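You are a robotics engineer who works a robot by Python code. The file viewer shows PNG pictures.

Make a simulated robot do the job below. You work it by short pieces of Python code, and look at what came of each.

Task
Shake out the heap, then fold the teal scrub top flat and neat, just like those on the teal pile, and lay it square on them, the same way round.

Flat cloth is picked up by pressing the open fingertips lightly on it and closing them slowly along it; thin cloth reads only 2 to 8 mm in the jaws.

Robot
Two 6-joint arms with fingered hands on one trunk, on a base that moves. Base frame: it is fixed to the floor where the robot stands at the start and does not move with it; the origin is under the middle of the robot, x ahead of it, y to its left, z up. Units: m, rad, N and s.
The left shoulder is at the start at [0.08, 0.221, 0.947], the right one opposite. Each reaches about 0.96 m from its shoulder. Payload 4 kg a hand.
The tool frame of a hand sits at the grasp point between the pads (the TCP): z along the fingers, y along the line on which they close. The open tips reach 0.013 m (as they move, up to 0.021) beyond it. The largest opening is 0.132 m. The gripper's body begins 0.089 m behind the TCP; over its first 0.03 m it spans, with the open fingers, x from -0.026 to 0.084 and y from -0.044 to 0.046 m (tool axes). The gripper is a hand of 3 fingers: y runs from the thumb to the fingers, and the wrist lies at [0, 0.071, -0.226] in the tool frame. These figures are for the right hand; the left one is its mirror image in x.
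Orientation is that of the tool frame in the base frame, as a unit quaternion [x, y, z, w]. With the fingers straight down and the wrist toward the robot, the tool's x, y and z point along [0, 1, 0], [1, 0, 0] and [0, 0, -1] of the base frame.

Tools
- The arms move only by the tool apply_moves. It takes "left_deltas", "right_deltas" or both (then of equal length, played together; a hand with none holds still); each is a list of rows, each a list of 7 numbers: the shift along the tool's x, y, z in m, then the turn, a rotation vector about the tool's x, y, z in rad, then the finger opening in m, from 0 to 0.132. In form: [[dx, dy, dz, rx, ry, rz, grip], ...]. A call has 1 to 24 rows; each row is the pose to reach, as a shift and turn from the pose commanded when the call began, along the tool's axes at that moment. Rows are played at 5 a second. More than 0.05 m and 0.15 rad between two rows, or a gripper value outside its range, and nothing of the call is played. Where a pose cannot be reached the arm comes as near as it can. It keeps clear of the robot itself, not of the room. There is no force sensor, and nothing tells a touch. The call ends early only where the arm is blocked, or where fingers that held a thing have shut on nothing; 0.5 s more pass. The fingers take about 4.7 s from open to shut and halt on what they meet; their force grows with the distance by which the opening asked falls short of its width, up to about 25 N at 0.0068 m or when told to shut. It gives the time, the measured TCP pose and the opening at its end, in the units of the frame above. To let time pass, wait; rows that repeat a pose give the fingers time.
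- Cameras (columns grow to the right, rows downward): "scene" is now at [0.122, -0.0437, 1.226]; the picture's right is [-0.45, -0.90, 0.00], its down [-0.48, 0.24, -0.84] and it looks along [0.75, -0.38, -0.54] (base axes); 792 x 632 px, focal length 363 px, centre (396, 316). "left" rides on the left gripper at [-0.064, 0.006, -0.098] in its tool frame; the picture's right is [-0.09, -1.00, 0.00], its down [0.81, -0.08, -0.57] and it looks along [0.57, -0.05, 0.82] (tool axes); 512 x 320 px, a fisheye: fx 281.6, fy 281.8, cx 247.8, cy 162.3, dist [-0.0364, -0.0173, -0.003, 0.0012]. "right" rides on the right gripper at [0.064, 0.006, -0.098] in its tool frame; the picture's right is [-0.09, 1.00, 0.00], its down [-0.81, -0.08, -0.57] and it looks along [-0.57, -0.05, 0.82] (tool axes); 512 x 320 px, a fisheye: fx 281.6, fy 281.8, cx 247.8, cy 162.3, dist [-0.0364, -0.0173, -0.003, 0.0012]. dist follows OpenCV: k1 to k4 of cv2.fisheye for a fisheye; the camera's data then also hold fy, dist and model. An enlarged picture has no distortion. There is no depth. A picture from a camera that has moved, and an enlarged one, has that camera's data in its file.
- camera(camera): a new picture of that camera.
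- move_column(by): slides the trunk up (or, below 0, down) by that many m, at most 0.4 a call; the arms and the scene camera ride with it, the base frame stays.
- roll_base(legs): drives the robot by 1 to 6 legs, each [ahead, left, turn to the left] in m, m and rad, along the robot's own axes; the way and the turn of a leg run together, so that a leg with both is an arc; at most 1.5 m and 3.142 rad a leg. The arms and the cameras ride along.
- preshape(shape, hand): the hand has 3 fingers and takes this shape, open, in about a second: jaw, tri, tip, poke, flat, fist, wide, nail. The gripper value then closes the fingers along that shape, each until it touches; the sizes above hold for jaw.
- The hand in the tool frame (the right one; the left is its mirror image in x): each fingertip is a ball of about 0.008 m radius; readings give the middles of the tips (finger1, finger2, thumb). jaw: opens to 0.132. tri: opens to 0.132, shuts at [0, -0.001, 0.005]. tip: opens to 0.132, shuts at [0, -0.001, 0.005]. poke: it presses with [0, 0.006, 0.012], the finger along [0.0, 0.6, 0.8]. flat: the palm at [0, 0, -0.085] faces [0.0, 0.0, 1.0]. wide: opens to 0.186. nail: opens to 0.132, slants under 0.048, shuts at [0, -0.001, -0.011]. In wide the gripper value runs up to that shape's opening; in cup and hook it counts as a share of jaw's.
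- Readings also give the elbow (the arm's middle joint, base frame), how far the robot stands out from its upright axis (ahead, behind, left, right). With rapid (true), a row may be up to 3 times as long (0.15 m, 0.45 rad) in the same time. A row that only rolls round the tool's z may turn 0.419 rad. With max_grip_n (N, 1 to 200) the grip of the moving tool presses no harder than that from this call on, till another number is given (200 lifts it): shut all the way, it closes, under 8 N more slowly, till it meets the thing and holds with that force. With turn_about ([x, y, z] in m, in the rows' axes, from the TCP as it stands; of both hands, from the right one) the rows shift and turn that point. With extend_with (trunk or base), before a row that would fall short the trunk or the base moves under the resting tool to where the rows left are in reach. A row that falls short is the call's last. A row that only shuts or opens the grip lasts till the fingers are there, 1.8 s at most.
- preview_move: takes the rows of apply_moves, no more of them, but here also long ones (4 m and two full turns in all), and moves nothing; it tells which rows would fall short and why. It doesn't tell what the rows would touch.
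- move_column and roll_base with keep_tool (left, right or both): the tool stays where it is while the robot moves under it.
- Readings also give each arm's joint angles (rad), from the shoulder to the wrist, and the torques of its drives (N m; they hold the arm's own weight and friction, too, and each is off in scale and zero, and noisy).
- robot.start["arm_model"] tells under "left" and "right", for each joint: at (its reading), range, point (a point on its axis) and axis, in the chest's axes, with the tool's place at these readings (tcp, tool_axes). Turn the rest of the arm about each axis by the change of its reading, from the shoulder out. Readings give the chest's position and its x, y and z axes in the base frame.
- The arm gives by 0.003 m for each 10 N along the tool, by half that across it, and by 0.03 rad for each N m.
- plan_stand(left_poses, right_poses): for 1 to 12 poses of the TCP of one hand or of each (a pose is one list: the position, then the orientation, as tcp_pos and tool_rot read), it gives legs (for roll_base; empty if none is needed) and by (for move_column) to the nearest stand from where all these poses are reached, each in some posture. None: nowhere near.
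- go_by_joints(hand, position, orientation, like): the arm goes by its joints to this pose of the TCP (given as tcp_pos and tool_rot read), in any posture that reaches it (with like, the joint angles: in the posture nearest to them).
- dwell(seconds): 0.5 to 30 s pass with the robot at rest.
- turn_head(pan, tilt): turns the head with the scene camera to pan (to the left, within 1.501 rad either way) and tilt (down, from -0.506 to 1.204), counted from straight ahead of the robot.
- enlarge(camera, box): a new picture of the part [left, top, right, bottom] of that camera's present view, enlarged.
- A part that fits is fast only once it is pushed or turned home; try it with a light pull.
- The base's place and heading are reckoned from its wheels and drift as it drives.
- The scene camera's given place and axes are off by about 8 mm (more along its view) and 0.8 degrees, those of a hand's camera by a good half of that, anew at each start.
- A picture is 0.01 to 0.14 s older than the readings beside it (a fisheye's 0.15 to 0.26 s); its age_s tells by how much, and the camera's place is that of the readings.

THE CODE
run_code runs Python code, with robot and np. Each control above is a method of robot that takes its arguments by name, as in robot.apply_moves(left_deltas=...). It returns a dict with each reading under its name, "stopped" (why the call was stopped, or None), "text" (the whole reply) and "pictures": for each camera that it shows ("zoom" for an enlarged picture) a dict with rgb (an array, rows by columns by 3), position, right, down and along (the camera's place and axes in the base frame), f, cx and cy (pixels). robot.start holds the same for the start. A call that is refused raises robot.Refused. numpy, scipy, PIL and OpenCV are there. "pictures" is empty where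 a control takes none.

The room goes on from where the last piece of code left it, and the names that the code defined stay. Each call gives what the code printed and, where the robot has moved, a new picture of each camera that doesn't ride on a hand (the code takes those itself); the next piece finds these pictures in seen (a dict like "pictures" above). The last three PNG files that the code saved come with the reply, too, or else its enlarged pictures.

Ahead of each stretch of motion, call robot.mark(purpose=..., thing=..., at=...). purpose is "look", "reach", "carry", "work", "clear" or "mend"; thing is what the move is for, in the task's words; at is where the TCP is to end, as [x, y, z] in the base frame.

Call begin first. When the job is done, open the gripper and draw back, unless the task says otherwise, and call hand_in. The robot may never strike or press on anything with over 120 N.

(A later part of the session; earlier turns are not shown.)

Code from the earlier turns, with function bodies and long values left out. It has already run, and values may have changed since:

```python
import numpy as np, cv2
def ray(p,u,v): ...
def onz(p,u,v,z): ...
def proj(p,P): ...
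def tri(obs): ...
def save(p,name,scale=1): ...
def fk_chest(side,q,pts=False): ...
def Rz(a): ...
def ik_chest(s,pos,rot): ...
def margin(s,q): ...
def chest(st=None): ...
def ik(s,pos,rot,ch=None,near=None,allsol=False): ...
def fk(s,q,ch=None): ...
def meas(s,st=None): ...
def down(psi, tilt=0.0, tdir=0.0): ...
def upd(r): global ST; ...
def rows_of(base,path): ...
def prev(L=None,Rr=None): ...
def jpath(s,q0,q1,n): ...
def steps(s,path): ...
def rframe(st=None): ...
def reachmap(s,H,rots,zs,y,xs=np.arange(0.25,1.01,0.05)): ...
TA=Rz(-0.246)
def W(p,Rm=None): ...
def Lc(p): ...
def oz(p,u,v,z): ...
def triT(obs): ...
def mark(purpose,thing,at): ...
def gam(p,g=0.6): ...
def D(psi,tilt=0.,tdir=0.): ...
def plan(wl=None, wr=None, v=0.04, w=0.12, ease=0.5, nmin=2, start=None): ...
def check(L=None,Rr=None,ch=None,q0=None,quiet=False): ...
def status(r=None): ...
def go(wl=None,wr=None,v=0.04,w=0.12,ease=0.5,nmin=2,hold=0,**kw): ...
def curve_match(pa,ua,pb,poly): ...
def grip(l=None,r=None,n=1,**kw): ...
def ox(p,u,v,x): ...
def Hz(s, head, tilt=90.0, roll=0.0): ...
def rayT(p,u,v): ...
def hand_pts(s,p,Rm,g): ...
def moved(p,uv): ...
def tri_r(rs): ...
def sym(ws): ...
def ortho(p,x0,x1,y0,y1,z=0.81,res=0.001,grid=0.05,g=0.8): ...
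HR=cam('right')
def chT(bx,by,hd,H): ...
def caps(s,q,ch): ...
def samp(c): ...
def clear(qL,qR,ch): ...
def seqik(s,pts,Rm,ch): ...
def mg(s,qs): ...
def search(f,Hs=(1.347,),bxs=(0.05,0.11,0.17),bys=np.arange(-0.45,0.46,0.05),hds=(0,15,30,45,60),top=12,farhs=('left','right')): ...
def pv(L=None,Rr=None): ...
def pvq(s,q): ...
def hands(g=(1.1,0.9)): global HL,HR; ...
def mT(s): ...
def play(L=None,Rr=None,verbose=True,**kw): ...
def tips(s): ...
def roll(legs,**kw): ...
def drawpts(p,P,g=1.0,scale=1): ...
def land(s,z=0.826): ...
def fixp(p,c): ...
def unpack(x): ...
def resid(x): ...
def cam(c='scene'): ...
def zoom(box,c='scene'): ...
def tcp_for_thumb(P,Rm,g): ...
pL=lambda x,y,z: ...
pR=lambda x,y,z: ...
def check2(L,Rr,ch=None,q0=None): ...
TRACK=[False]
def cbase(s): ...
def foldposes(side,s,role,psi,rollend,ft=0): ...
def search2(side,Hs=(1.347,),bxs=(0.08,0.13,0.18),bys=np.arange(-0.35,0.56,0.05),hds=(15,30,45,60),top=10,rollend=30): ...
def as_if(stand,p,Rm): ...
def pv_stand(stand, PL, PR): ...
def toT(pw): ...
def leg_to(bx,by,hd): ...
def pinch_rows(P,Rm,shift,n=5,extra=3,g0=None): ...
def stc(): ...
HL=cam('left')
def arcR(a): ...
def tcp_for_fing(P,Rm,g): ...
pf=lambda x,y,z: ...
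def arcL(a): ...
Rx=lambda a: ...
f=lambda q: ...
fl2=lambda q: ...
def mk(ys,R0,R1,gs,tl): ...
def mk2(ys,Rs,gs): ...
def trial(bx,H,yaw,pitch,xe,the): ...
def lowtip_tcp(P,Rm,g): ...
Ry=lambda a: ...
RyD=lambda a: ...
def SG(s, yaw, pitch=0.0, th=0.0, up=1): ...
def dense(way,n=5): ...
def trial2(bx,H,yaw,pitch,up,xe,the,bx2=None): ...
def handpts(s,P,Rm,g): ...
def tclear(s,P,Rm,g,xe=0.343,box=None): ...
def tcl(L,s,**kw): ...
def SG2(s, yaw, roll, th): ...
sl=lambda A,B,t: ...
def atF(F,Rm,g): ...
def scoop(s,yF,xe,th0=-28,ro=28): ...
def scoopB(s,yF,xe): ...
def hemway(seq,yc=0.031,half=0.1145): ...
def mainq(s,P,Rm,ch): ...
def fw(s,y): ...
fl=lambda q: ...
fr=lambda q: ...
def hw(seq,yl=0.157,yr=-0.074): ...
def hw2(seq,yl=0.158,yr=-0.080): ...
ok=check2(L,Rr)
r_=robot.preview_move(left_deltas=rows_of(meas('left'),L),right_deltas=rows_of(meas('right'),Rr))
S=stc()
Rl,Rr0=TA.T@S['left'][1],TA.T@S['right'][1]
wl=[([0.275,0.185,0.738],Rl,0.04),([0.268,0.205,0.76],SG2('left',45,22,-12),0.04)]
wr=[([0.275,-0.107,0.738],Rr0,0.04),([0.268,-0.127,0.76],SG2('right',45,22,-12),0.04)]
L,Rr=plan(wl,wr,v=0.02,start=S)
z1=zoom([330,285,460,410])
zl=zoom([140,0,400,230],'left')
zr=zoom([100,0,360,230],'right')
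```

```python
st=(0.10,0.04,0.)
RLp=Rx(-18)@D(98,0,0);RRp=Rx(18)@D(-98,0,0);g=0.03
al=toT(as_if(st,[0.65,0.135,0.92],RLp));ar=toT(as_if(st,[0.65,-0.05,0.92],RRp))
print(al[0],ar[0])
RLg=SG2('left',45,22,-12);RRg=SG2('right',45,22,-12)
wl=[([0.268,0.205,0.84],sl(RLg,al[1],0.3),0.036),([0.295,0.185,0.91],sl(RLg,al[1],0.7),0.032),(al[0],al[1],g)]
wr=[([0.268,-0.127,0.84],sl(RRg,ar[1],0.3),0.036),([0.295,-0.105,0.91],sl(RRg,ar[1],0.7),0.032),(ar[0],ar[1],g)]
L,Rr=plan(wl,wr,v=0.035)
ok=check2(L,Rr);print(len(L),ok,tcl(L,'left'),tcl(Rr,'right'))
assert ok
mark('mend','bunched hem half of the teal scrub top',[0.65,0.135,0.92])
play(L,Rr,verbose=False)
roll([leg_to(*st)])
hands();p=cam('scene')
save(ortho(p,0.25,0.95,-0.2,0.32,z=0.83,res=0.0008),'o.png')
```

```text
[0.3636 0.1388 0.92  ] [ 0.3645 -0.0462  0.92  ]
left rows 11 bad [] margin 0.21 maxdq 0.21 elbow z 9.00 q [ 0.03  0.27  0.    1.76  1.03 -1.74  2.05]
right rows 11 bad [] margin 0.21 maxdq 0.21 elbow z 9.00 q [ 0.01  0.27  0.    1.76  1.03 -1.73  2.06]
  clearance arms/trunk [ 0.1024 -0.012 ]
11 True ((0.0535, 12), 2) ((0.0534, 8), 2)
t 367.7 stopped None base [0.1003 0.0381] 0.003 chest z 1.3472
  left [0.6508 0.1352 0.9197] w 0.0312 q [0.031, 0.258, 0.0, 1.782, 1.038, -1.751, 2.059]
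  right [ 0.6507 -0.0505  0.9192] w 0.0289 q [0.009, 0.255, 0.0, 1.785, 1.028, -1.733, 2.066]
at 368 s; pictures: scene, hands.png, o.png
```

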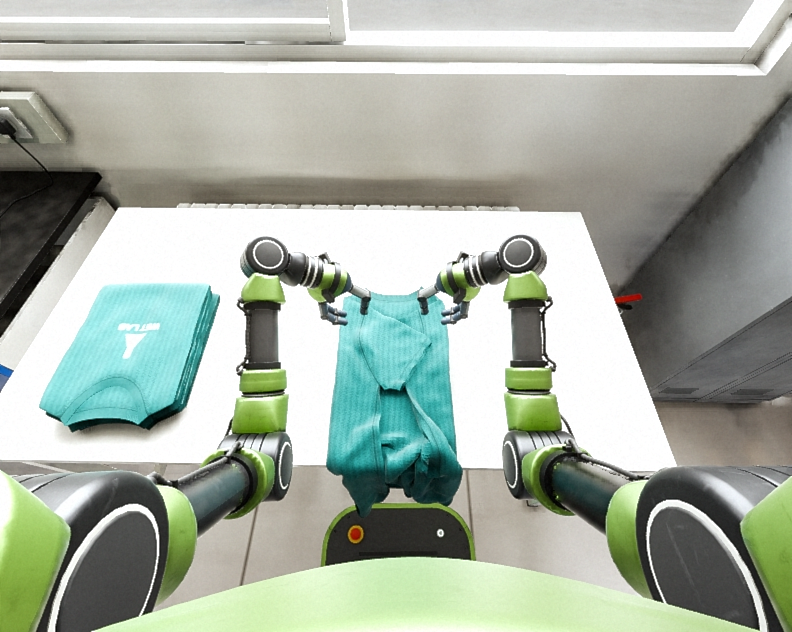

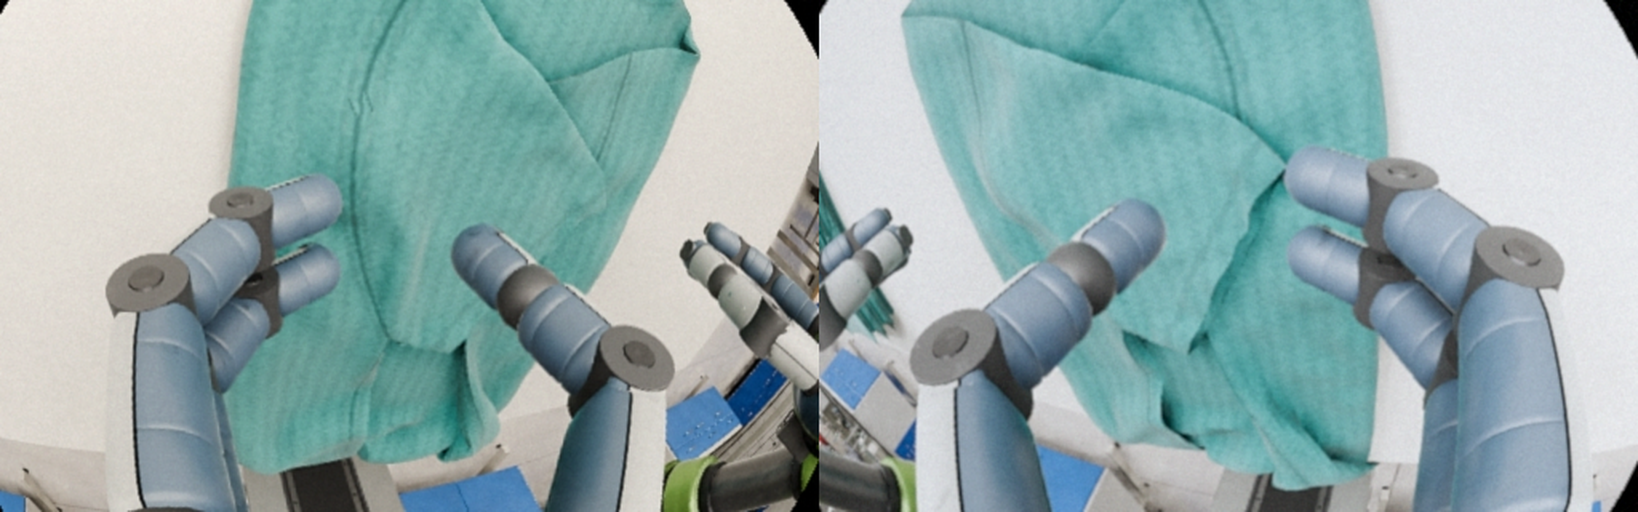

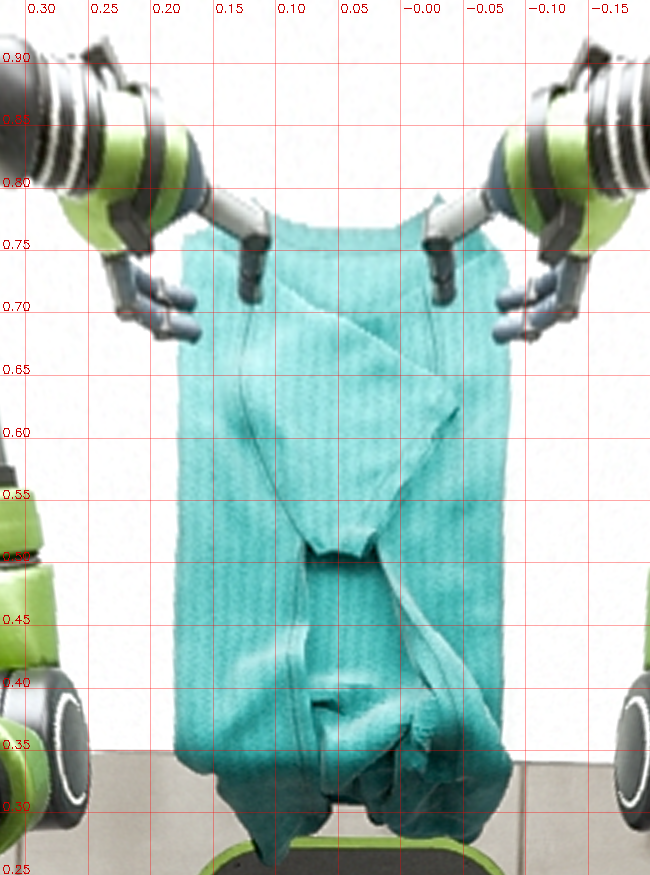

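```python
fl=lambda q:(tcp_for_fing(q,RLp,g),RLp,g)
fr=lambda q:(tcp_for_fing(q,RRp,g),RRp,g)
L,Rr=plan([fl([0.628,0.159,0.836])],[fr([0.628,-0.067,0.836])],v=0.022)
L2,R2=plan([fl([0.628,0.159,0.8236])],[fr([0.628,-0.067,0.8232])],v=0.005,start={'left':L[-1],'right':Rr[-1]},nmin=3)
L3,R3=plan([fl([0.523,0.160,0.8236])],[fr([0.523,-0.069,0.8232])],v=0.014,start={'left':L2[-1],'right':R2[-1]},nmin=3)
L4,R4=plan([fl([0.83,0.160,0.8236])],[fr([0.83,-0.069,0.8232])],v=0.02,start={'left':L3[-1],'right':R3[-1]},nmin=3)
print(check2(L+L2+L3+L4,Rr+R2+R3+R4))
assert check2(L+L2+L3,Rr+R2+R3)
mark('mend','bunched hem half of the teal scrub top',fl([0.523,0.160,0.8236])[0])
play(L+L2+[L2[-1]]+L3,Rr+R2+[R2[-1]]+R3);TRACK[0]=True
hands();p=cam('scene')
z1=zoom([300,370,490,550]);save(gam(z1,0.55),'z1.png',1.5)
```

```text
left rows 32 bad [] margin 0.28 maxdq 0.15 elbow z 0.98 q [ 0.03  0.86  0.    0.56  1.03 -1.42  1.52]
right rows 32 bad [] margin 0.30 maxdq 0.15 elbow z 0.98 q [ 0.    0.85  0.    0.56  1.03 -1.4   1.54]
  clearance arms/trunk [0.1032 0.0155]
True
left rows 16 bad [] margin 0.28 maxdq 0.04 elbow z 0.98 q [ 0.05 -0.11  0.    1.99  1.02 -1.69  1.91]
right rows 16 bad [] margin 0.30 maxdq 0.04 elbow z 0.98 q [ 0.   -0.12  0.    1.99  1.01 -1.64  1.93]
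  clearance arms/trunk [0.1032 0.0155]
t 371.6 stopped None base [0.1003 0.0381] 0.003 chest z 1.3472
  left [0.5254 0.1393 0.8449] w 0.0316 q [0.056, -0.11, 0.0, 1.99, 1.025, -1.686, 1.908]
  right [ 0.5248 -0.0486  0.8446] w 0.03 q [0.005, -0.115, 0.0, 1.993, 1.009, -1.646, 1.93]
  off left [-0.0008 -0.0005  0.001 ] low [0.8246 0.8259 0.8416]
  off right [-0.0014  0.0003  0.0011] low [0.8238 0.8251 0.8394]
at 373 s; pictures: scene, hands.png, z1.png
```

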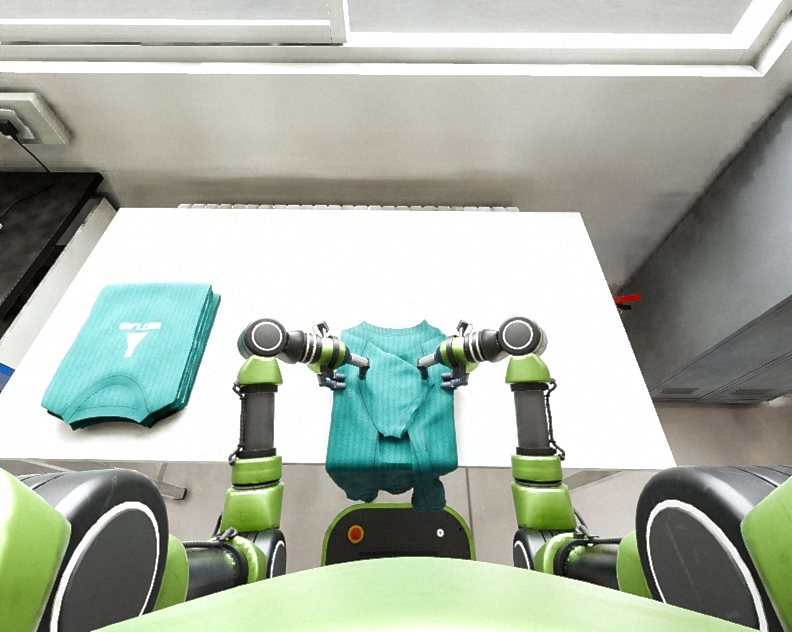

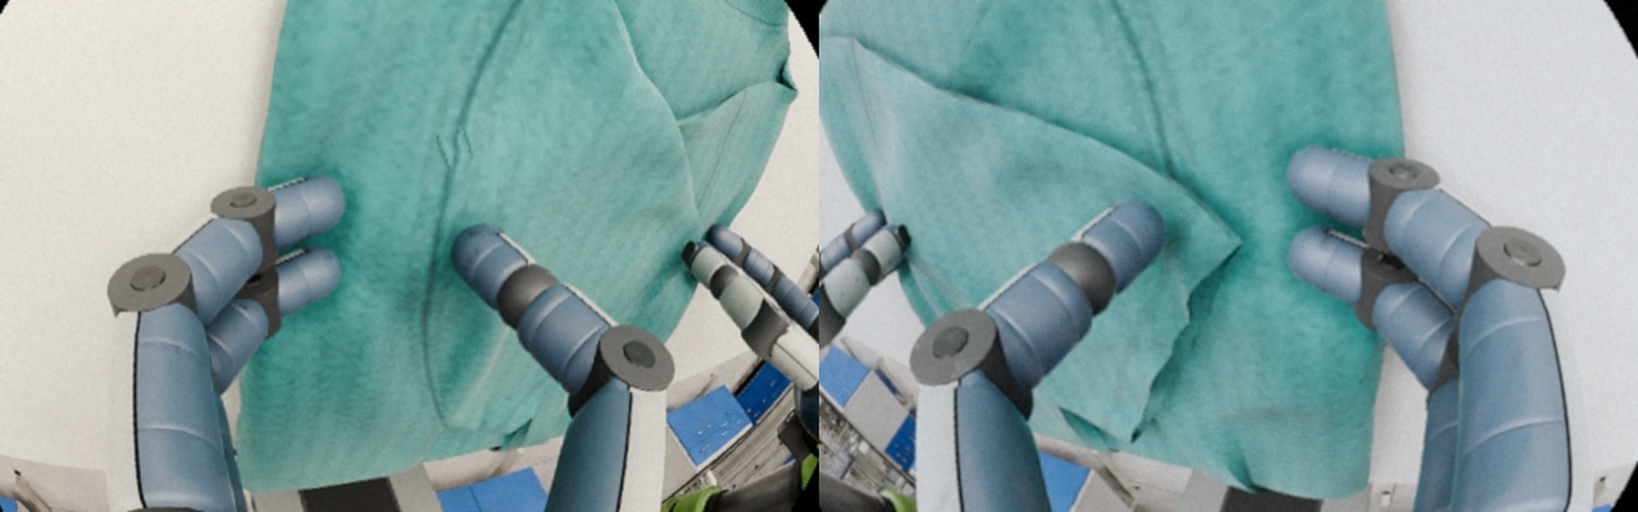

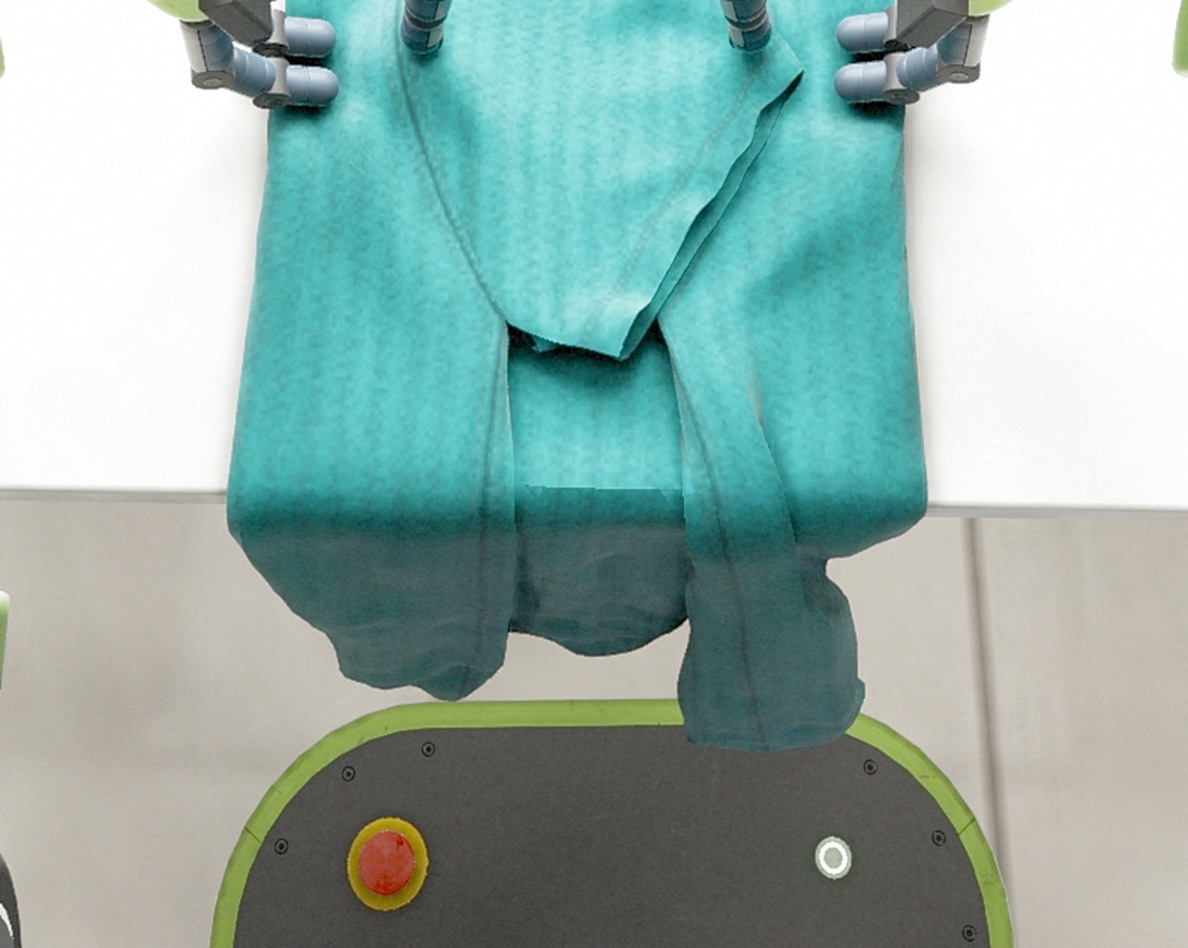

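```python
L4,R4=plan([fl([0.80,0.160,0.8234])],[fr([0.80,-0.070,0.823])],v=0.02,start=stc(),nmin=3)
assert check2(L4,R4)
mark('mend','teal scrub top',fl([0.80,0.160,0.8236])[0])
play(L4,R4)
hands();p=cam('scene')
save(ortho(p,0.25,1.05,-0.2,0.32,z=0.83,res=0.0008),'o.png')
z1=zoom([300,330,490,510]);save(gam(z1,0.7),'z1.png',1.5)
```

```text
left rows 14 bad [] margin 0.32 maxdq 0.12 elbow z 0.98 q [ 0.03  0.72  0.    0.81  1.02 -1.48  1.62]
right rows 14 bad [] margin 0.36 maxdq 0.12 elbow z 0.98 q [ 0.    0.71  0.    0.81  1.01 -1.46  1.64]
  clearance arms/trunk [0.1062 0.0159]
t 376.1 stopped None base [0.1003 0.0381] 0.003 chest z 1.3472
  left [0.8018 0.1402 0.8456] w 0.0308 q [0.028, 0.682, 0.0, 0.885, 1.007, -1.499, 1.655]
  right [ 0.8014 -0.0499  0.8453] w 0.0289 q [0.005, 0.681, 0.0, 0.885, 1.012, -1.48, 1.665]
  off left [-0.0014  0.0003  0.0019] low [0.8254 0.8267 0.8421]
  off right [-0.0018 -0.0001  0.002 ] low [0.8245 0.8258 0.8401]
at 377 s; pictures: scene, hands.png, o.png, z1.png
```

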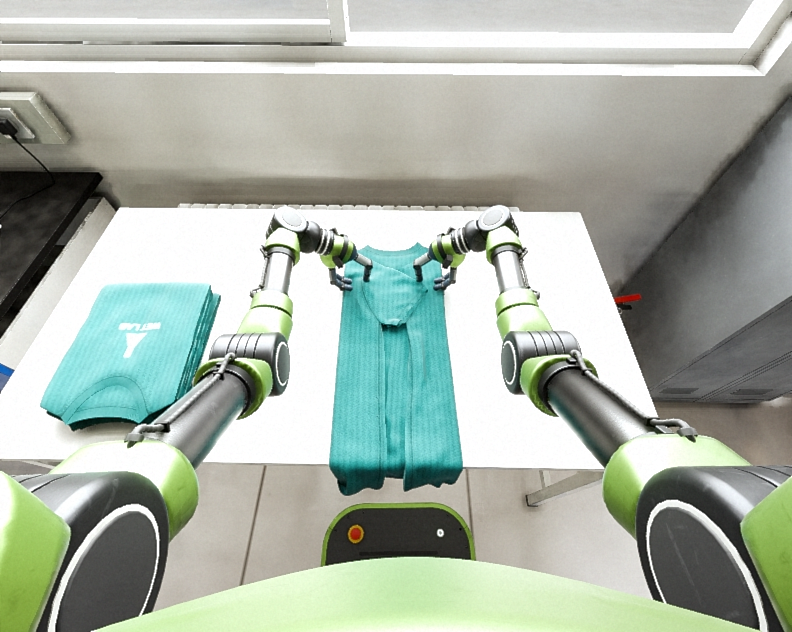

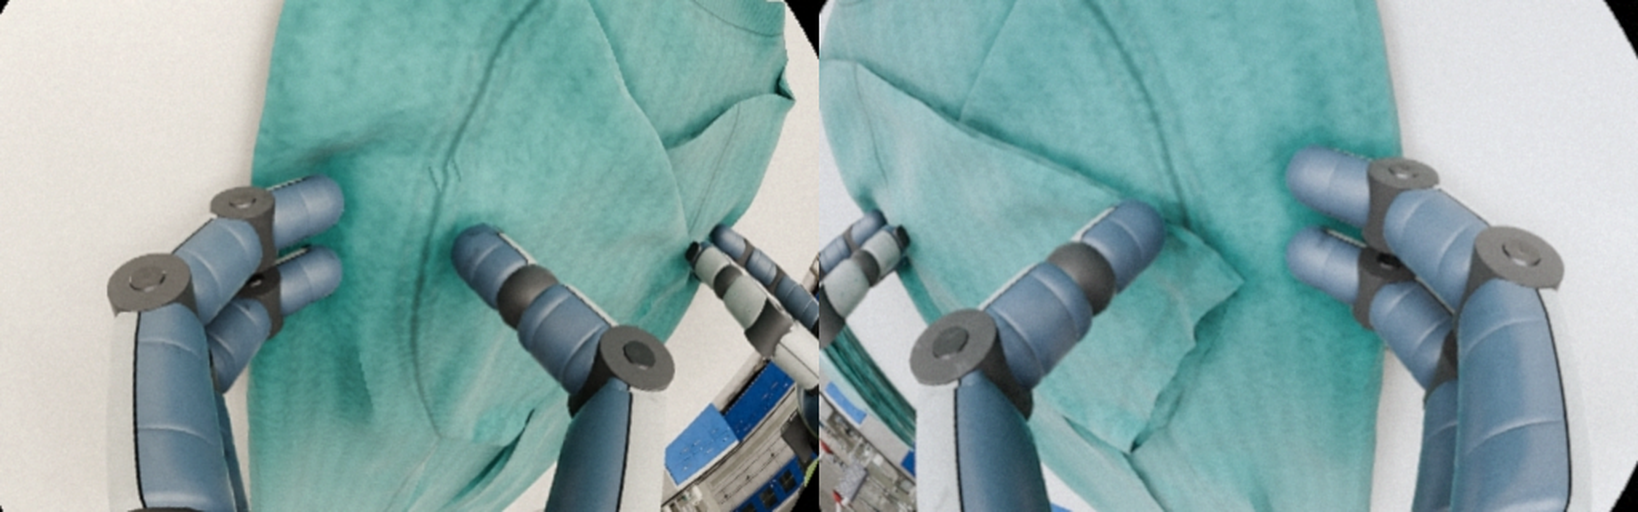

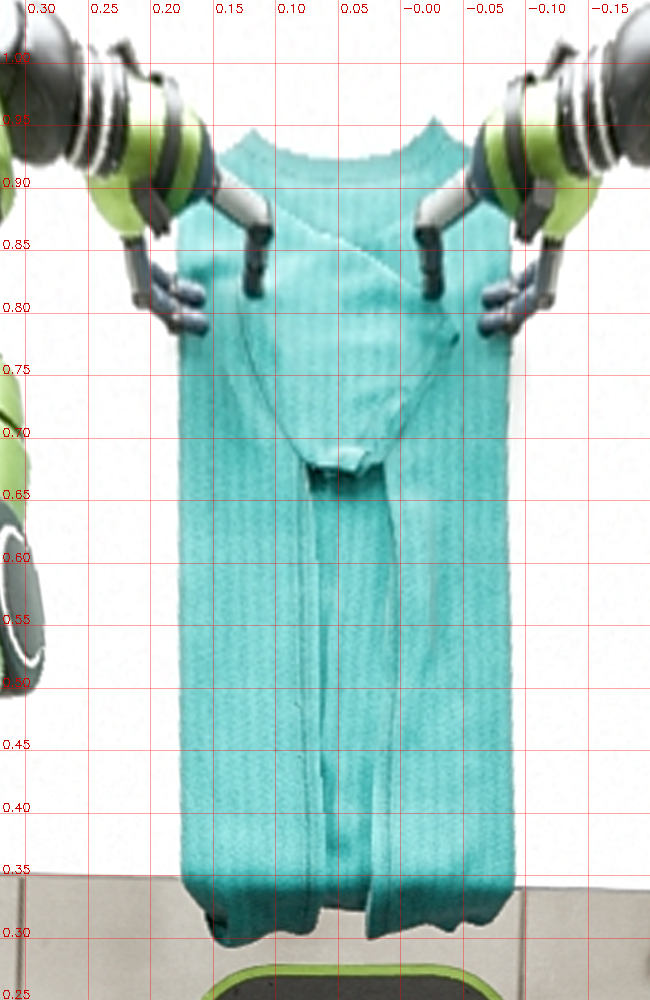

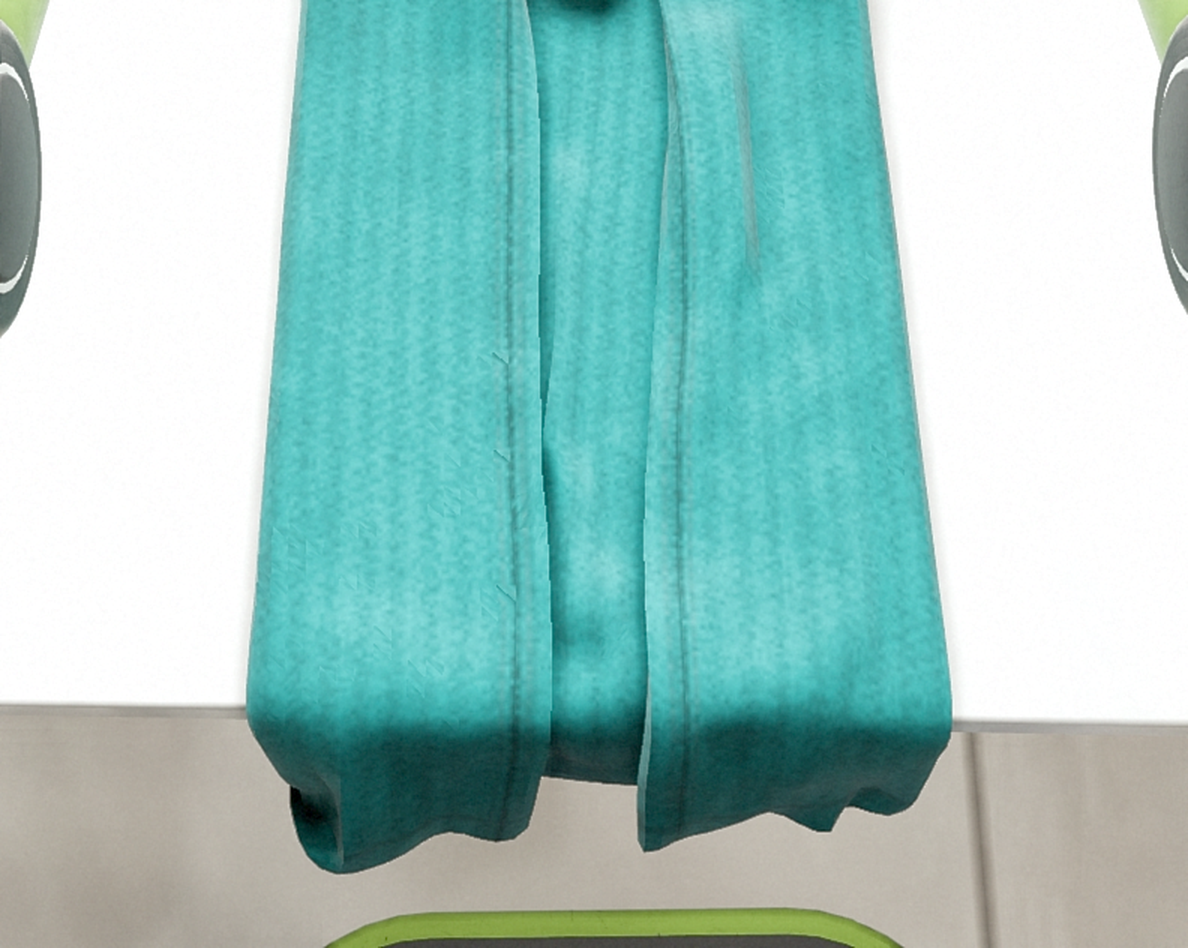

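```python
L4,R4=plan([fl([0.827,0.160,0.8234])],[fr([0.825,-0.070,0.823])],v=0.008,start=stc(),nmin=3)
assert check2(L4,R4)
play(L4,R4)
p=cam('scene')
save(ortho(p,0.25,1.05,-0.2,0.32,z=0.83,res=0.0008),'o.png')
z1=zoom([310,400,480,510]);save(gam(z1,0.7),'z1.png',1.5)
```

```text
left rows 4 bad [] margin 0.51 maxdq 0.10 elbow z 1.09 q [ 0.03  0.86  0.    0.54  1.03 -1.42  1.52]
right rows 4 bad [] margin 0.55 maxdq 0.09 elbow z 1.09 q [ 0.    0.84  0.    0.58  1.03 -1.4   1.54]
  clearance arms/trunk [0.1072 0.0878]
t 378.3 stopped None base [0.1003 0.0381] 0.003 chest z 1.3472
  left [0.8294 0.1396 0.8455] w 0.0308 q [0.026, 0.82, 0.0, 0.632, 1.016, -1.436, 1.557]
  right [ 0.827  -0.0499  0.845 ] w 0.0296 q [0.005, 0.806, 0.0, 0.656, 1.023, -1.424, 1.576]
  off left [-0.0008 -0.0003  0.0018] low [0.8253 0.8266 0.842 ]
  off right [-0.0012 -0.      0.0017] low [0.8242 0.8255 0.8398]
at 379 s; pictures: scene, o.png, z1.png
```

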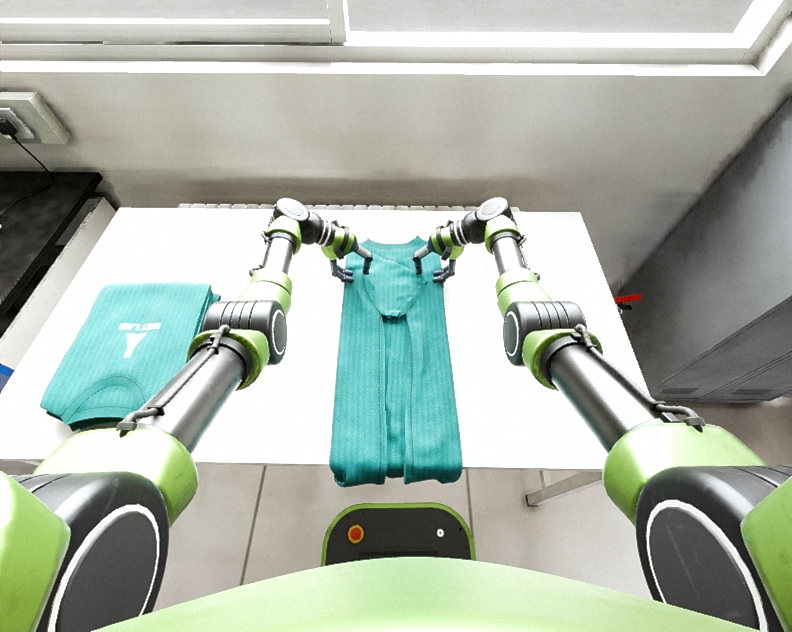

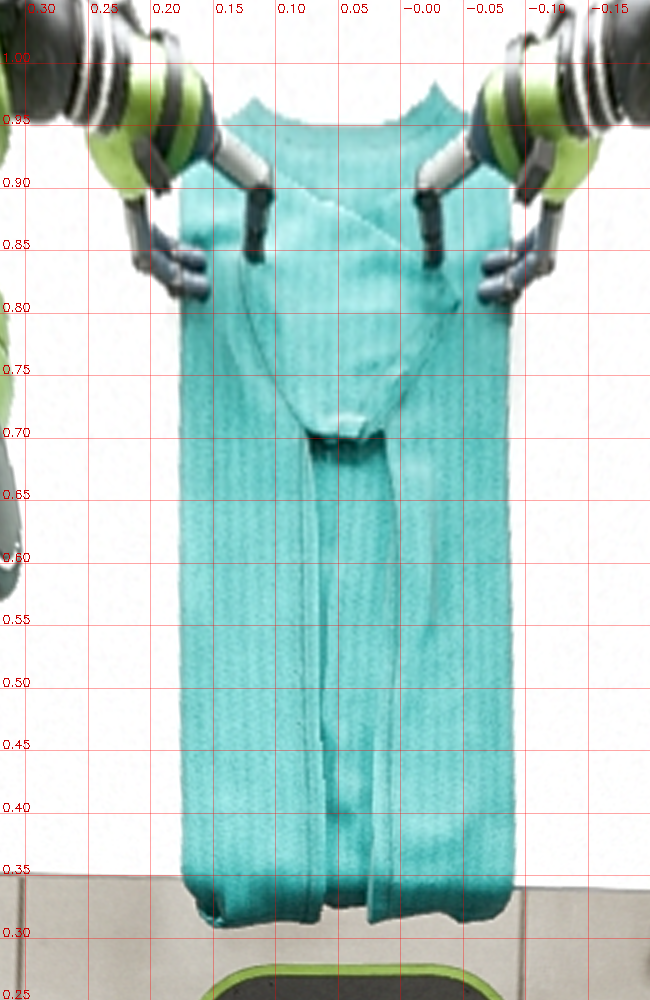

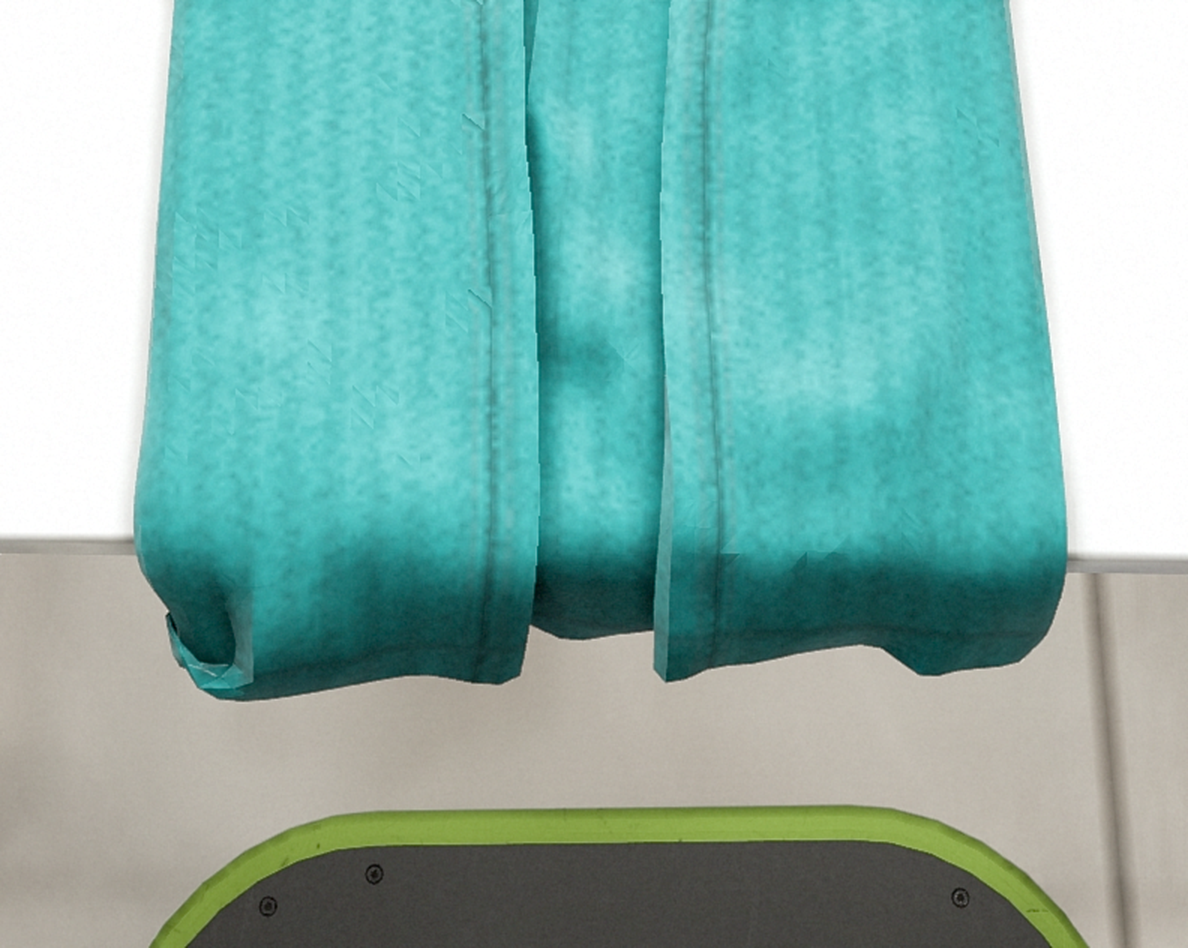

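```python
st=(-0.125,0.042,0.)
RLg=SG2('left',50,20,-10);RRg=SG2('right',50,20,-10)
S=stc();pl,pr=Lc(S['left'][0]),Lc(S['right'][0])
al=toT(as_if(st,[0.325,0.185,0.915],sl(RLp,RLg,0.6)));ar=toT(as_if(st,[0.325,-0.10,0.915],sl(RRp,RRg,0.6)))
L,Rr=plan([(pl+[-0.002,0,0.025],),(pl+[-0.07,0.01,0.07],),(al[0],al[1],0.058)],[(pr+[-0.002,0,0.025],),(pr+[-0.07,-0.01,0.07],),(ar[0],ar[1],0.058)],start=S,v=0.04)
ok=check2(L,Rr);print(ok,tcl(L[2:],'left'))
assert ok
mark('reach','hem corners of the teal scrub top',[0.298,0.193,0.815])
play(L,Rr,verbose=False);TRACK[0]=False
roll([leg_to(*st)])
wl=[([0.30,0.192,0.858],sl(RLp,RLg,0.9),0.06),([0.298,0.193,0.815],RLg,0.06)]
wr=[([0.298,-0.108,0.858],sl(RRp,RRg,0.9),0.06),([0.296,-0.109,0.815],RRg,0.06)]
L,Rr=plan(wl,wr,v=0.03)
ok=check2(L,Rr);print(len(L),ok,tcl(L,'left'),tcl(Rr,'right'))
assert ok
play(L,Rr)
hands()
z1=zoom([315,335,485,410]);save(gam(z1,0.8),'z1.png',1.6)
zl=zoom([170,30,350,200],'left');zr=zoom([160,20,340,190],'right')
save(np.hstack([np.rot90(gam(zl,0.6),1),np.rot90(gam(zr,0.6),-1)]),'zz.png',1.5)
```

```text
left rows 10 bad [] margin 0.35 maxdq 0.28 elbow z 0.98 q [ 0.43 -0.26  0.    1.98  1.64 -1.59  1.45]
right rows 10 bad [] margin 0.37 maxdq 0.28 elbow z 0.98 q [ 0.42 -0.26  0.    1.98  1.64 -1.58  1.44]
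  clearance arms/trunk [ 0.1072 -0.0087]
True ((0.0484, 9), 7)
t 384.0 stopped None base [-0.1282  0.0462] 0.002 chest z 1.3473
  left [0.3192 0.1869 0.9164] w 0.0577 q [0.436, -0.26, 0.0, 1.984, 1.637, -1.599, 1.447]
  right [ 0.3193 -0.0979  0.9165] w 0.0577 q [0.421, -0.262, 0.0, 1.988, 1.635, -1.587, 1.449]
left rows 6 bad [] margin 0.19 maxdq 0.15 elbow z 9.00 q [ 0.51 -0.23  0.    1.32  2.02 -1.81  0.74]
right rows 6 bad [] margin 0.19 maxdq 0.15 elbow z 9.00 q [ 0.52 -0.24  0.    1.32  2.02 -1.82  0.74]
  clearance arms/trunk [ 0.2133 -0.0237]
6 True ((0.0188, 12), 3) ((0.0208, 8), 3)
t 385.8 stopped None base [-0.1281  0.0462] 0.002 chest z 1.3473
  left [0.2987 0.1929 0.8151] w 0.0593 q [0.518, -0.237, 0.0, 1.328, 2.018, -1.815, 0.74]
  right [ 0.2971 -0.1086  0.8148] w 0.0585 q [0.522, -0.241, 0.0, 1.33, 2.018, -1.817, 0.744]
  off left [ 0.0007 -0.0001  0.0001] low [0.776  0.7679 0.843 ]
  off right [ 0.0011  0.0004 -0.0002] low [0.7755 0.7669 0.8412]
at 386 s; pictures: scene, hands.png, z1.png, zz.png
```

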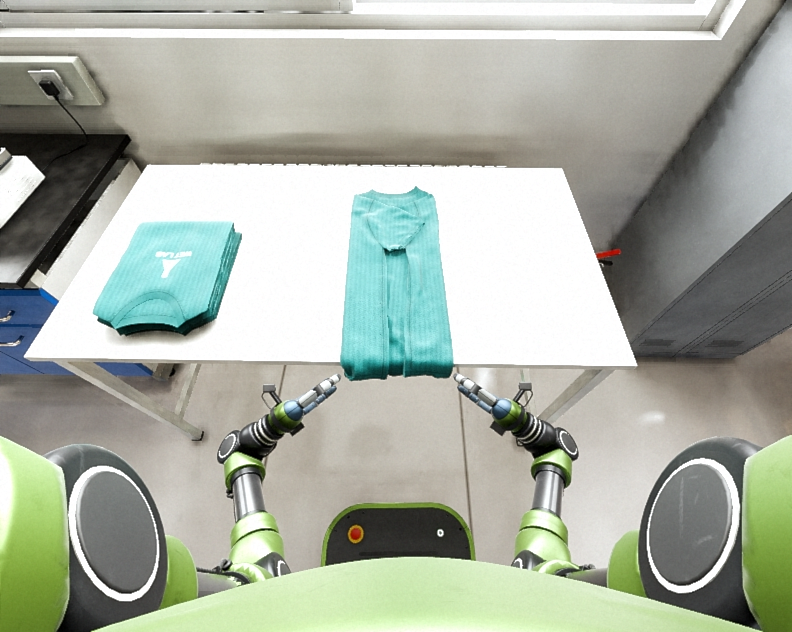

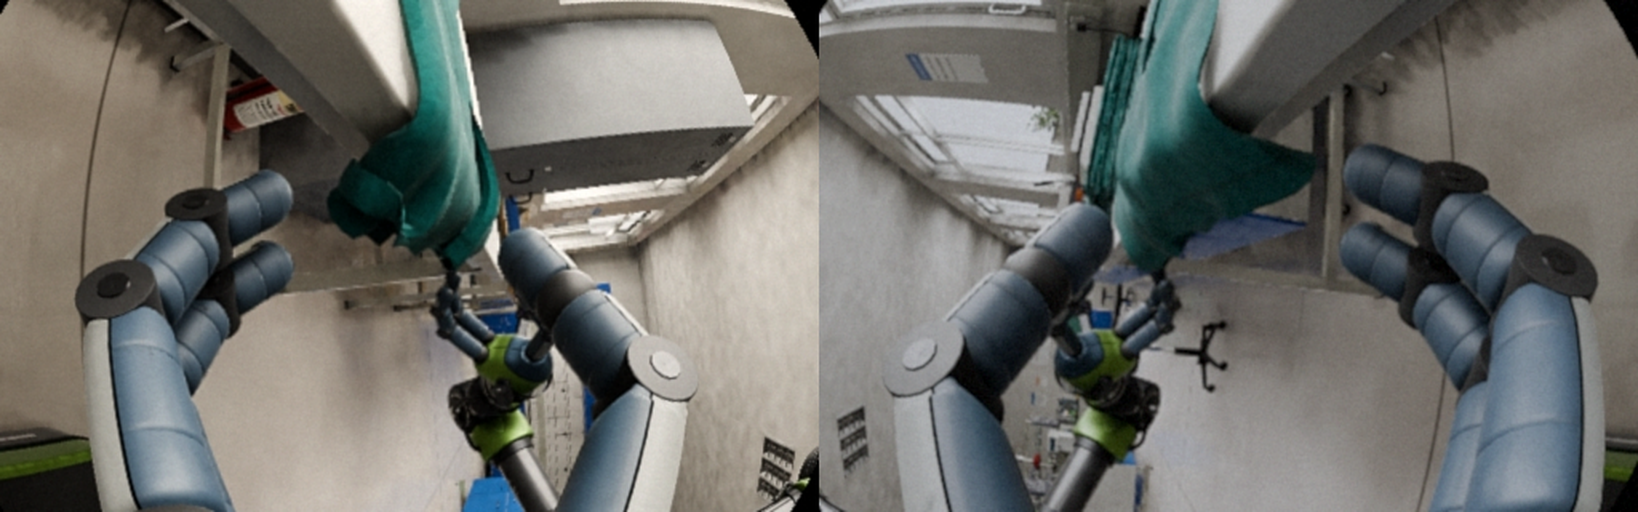

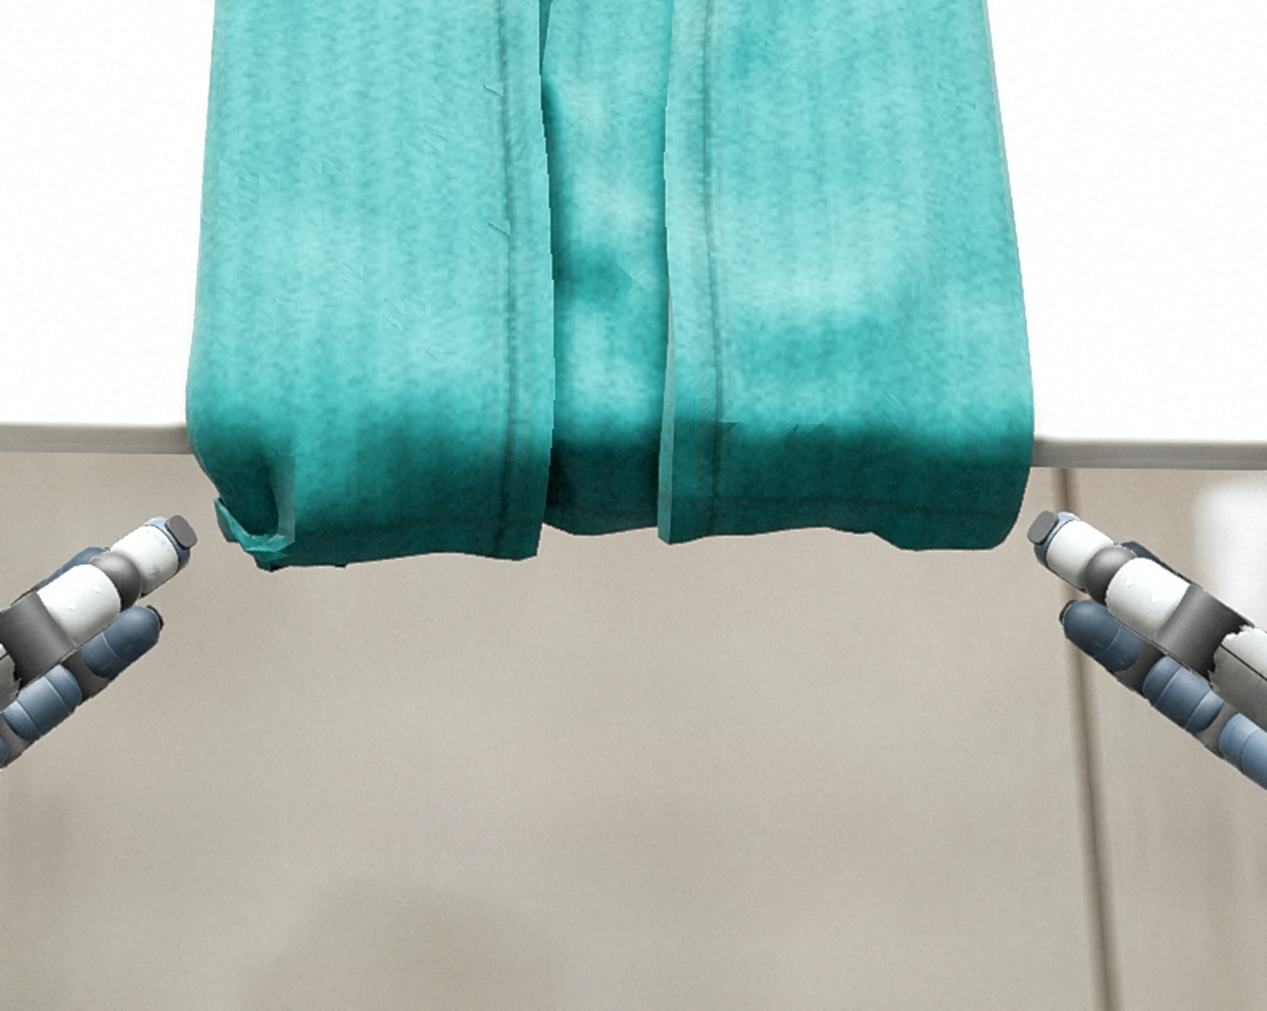

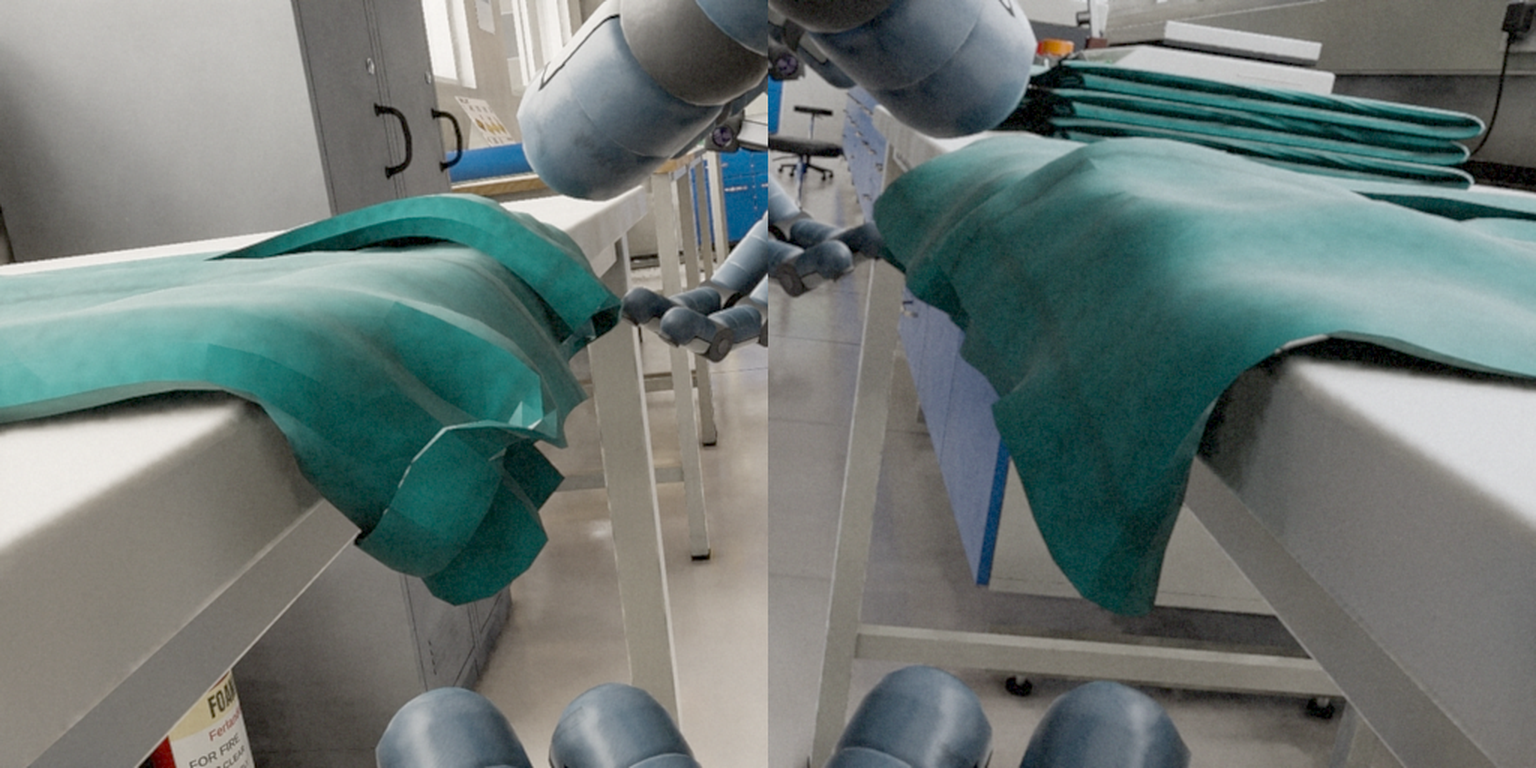

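```python
k=1.6
print('L corner',triT([(z1,262/k,568/k),(HL,340/k,228/k)]))
print('L edge',triT([(z1,187/k,425/k),(HL,415/k,108/k)]))
print('R corner',triT([(z1,1003/k,543/k),(HR,(1315-819)/k,163/k)]))
print('R edge',triT([(z1,1033/k,438/k),(HR,(1210-819)/k,102/k)]))
for uv in ((100,423),(1150,440)): print(oz(z1,uv[0]/k,uv[1]/k,0.823))
p=cam('scene');save(ortho(p,0.25,1.05,-0.2,0.32,z=0.83,res=0.0008),'o.png')
```

```text
L corner (array([0.318 , 0.1553, 0.7834]), array([0.0003, 0.0003]))
L edge (array([0.3501, 0.1768, 0.8227]), array([0.0004, 0.0004]))
R corner (array([ 0.3289, -0.0863,  0.7774]), array([0.0026, 0.0026]))
R edge (array([ 0.3428, -0.0914,  0.8199]), array([0.0005, 0.0005]))
[0.3506 0.2043 0.823 ]
[ 0.3407 -0.1279  0.823 ]
at 386 s; pictures: o.png
```

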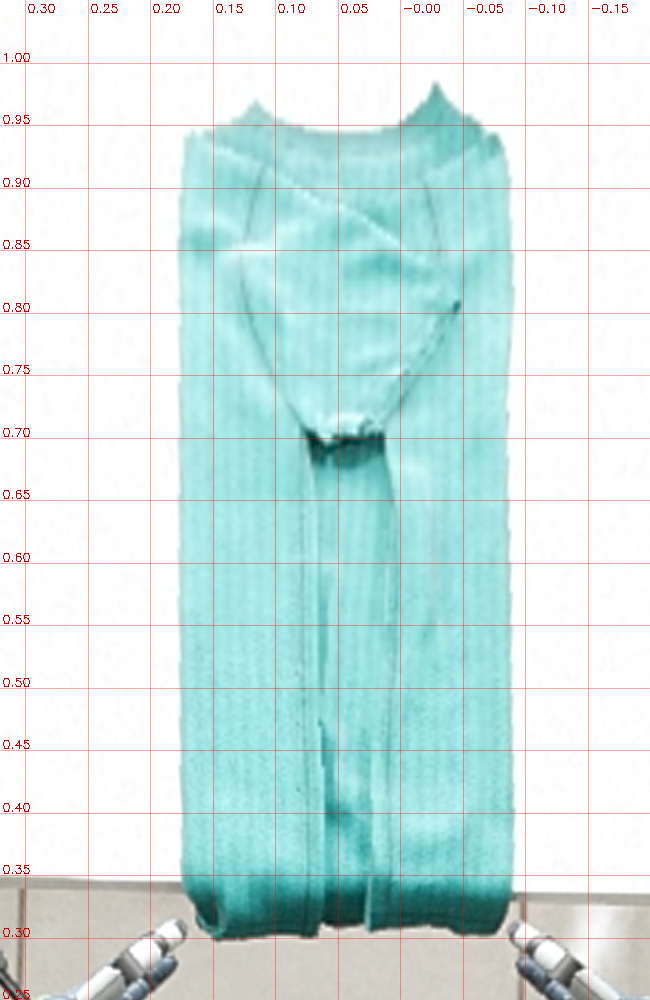

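```python
def scoopA(s,yF,xe):
    sg=1 if s=='left' else -1
    R0=SG2(s,50,28,-28)
    return [atF([xe-0.020,yF+sg*0.058,0.766],R0,0.064),atF([xe-0.005,yF+sg*0.03,0.763],R0,0.066),atF([xe-0.004,yF,0.767],R0,0.066)]
AL=scoopA('left',0.132,0.349);AR=scoopA('right',-0.048,0.343)
L,Rr=plan(AL,AR,v=0.012)
ok=check2(L,Rr);print(len(L),ok,tcl(L,'left',xe=0.349),tcl(Rr,'right',xe=0.343))
assert ok
mark('reach','hem corners of the teal scrub top',AL[-1][0])
play(L,Rr)
zl=zoom([150,30,370,240],'left');zr=zoom([140,20,360,230],'right')
save(np.hstack([np.rot90(gam(zl,0.6),1),np.rot90(gam(zr,0.6),-1)]),'zz.png',1.5)
z1=zoom([315,335,485,410]);save(gam(z1,0.8),'z1.png',1.3)
```

```text
left rows 10 bad [] margin 0.11 maxdq 0.15 elbow z 9.00 q [ 0.16 -0.16  0.    1.13  2.1  -1.72  0.16]
right rows 10 bad [] margin 0.10 maxdq 0.15 elbow z 9.00 q [ 0.17 -0.17  0.    1.14  2.09 -1.72  0.16]
  clearance arms/trunk [ 0.088  -0.0065]
10 True ((0.0195, 12), 9) ((0.0195, 8), 9)
t 388.3 stopped None base [-0.1281  0.0462] 0.002 chest z 1.3472
  left [0.3243 0.1167 0.7982] w 0.0644 q [0.168, -0.162, 0.0, 1.134, 2.091, -1.719, 0.168]
  right [ 0.3179 -0.0328  0.7987] w 0.0651 q [0.175, -0.18, 0.0, 1.152, 2.087, -1.723, 0.171]
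  off left [ 0.      0.0006 -0.0008] low [0.7659 0.7513 0.8227]
  off right [-0.0005 -0.0006 -0.0003] low [0.7666 0.7518 0.8234]
at 388 s; pictures: scene, zz.png, z1.png
```

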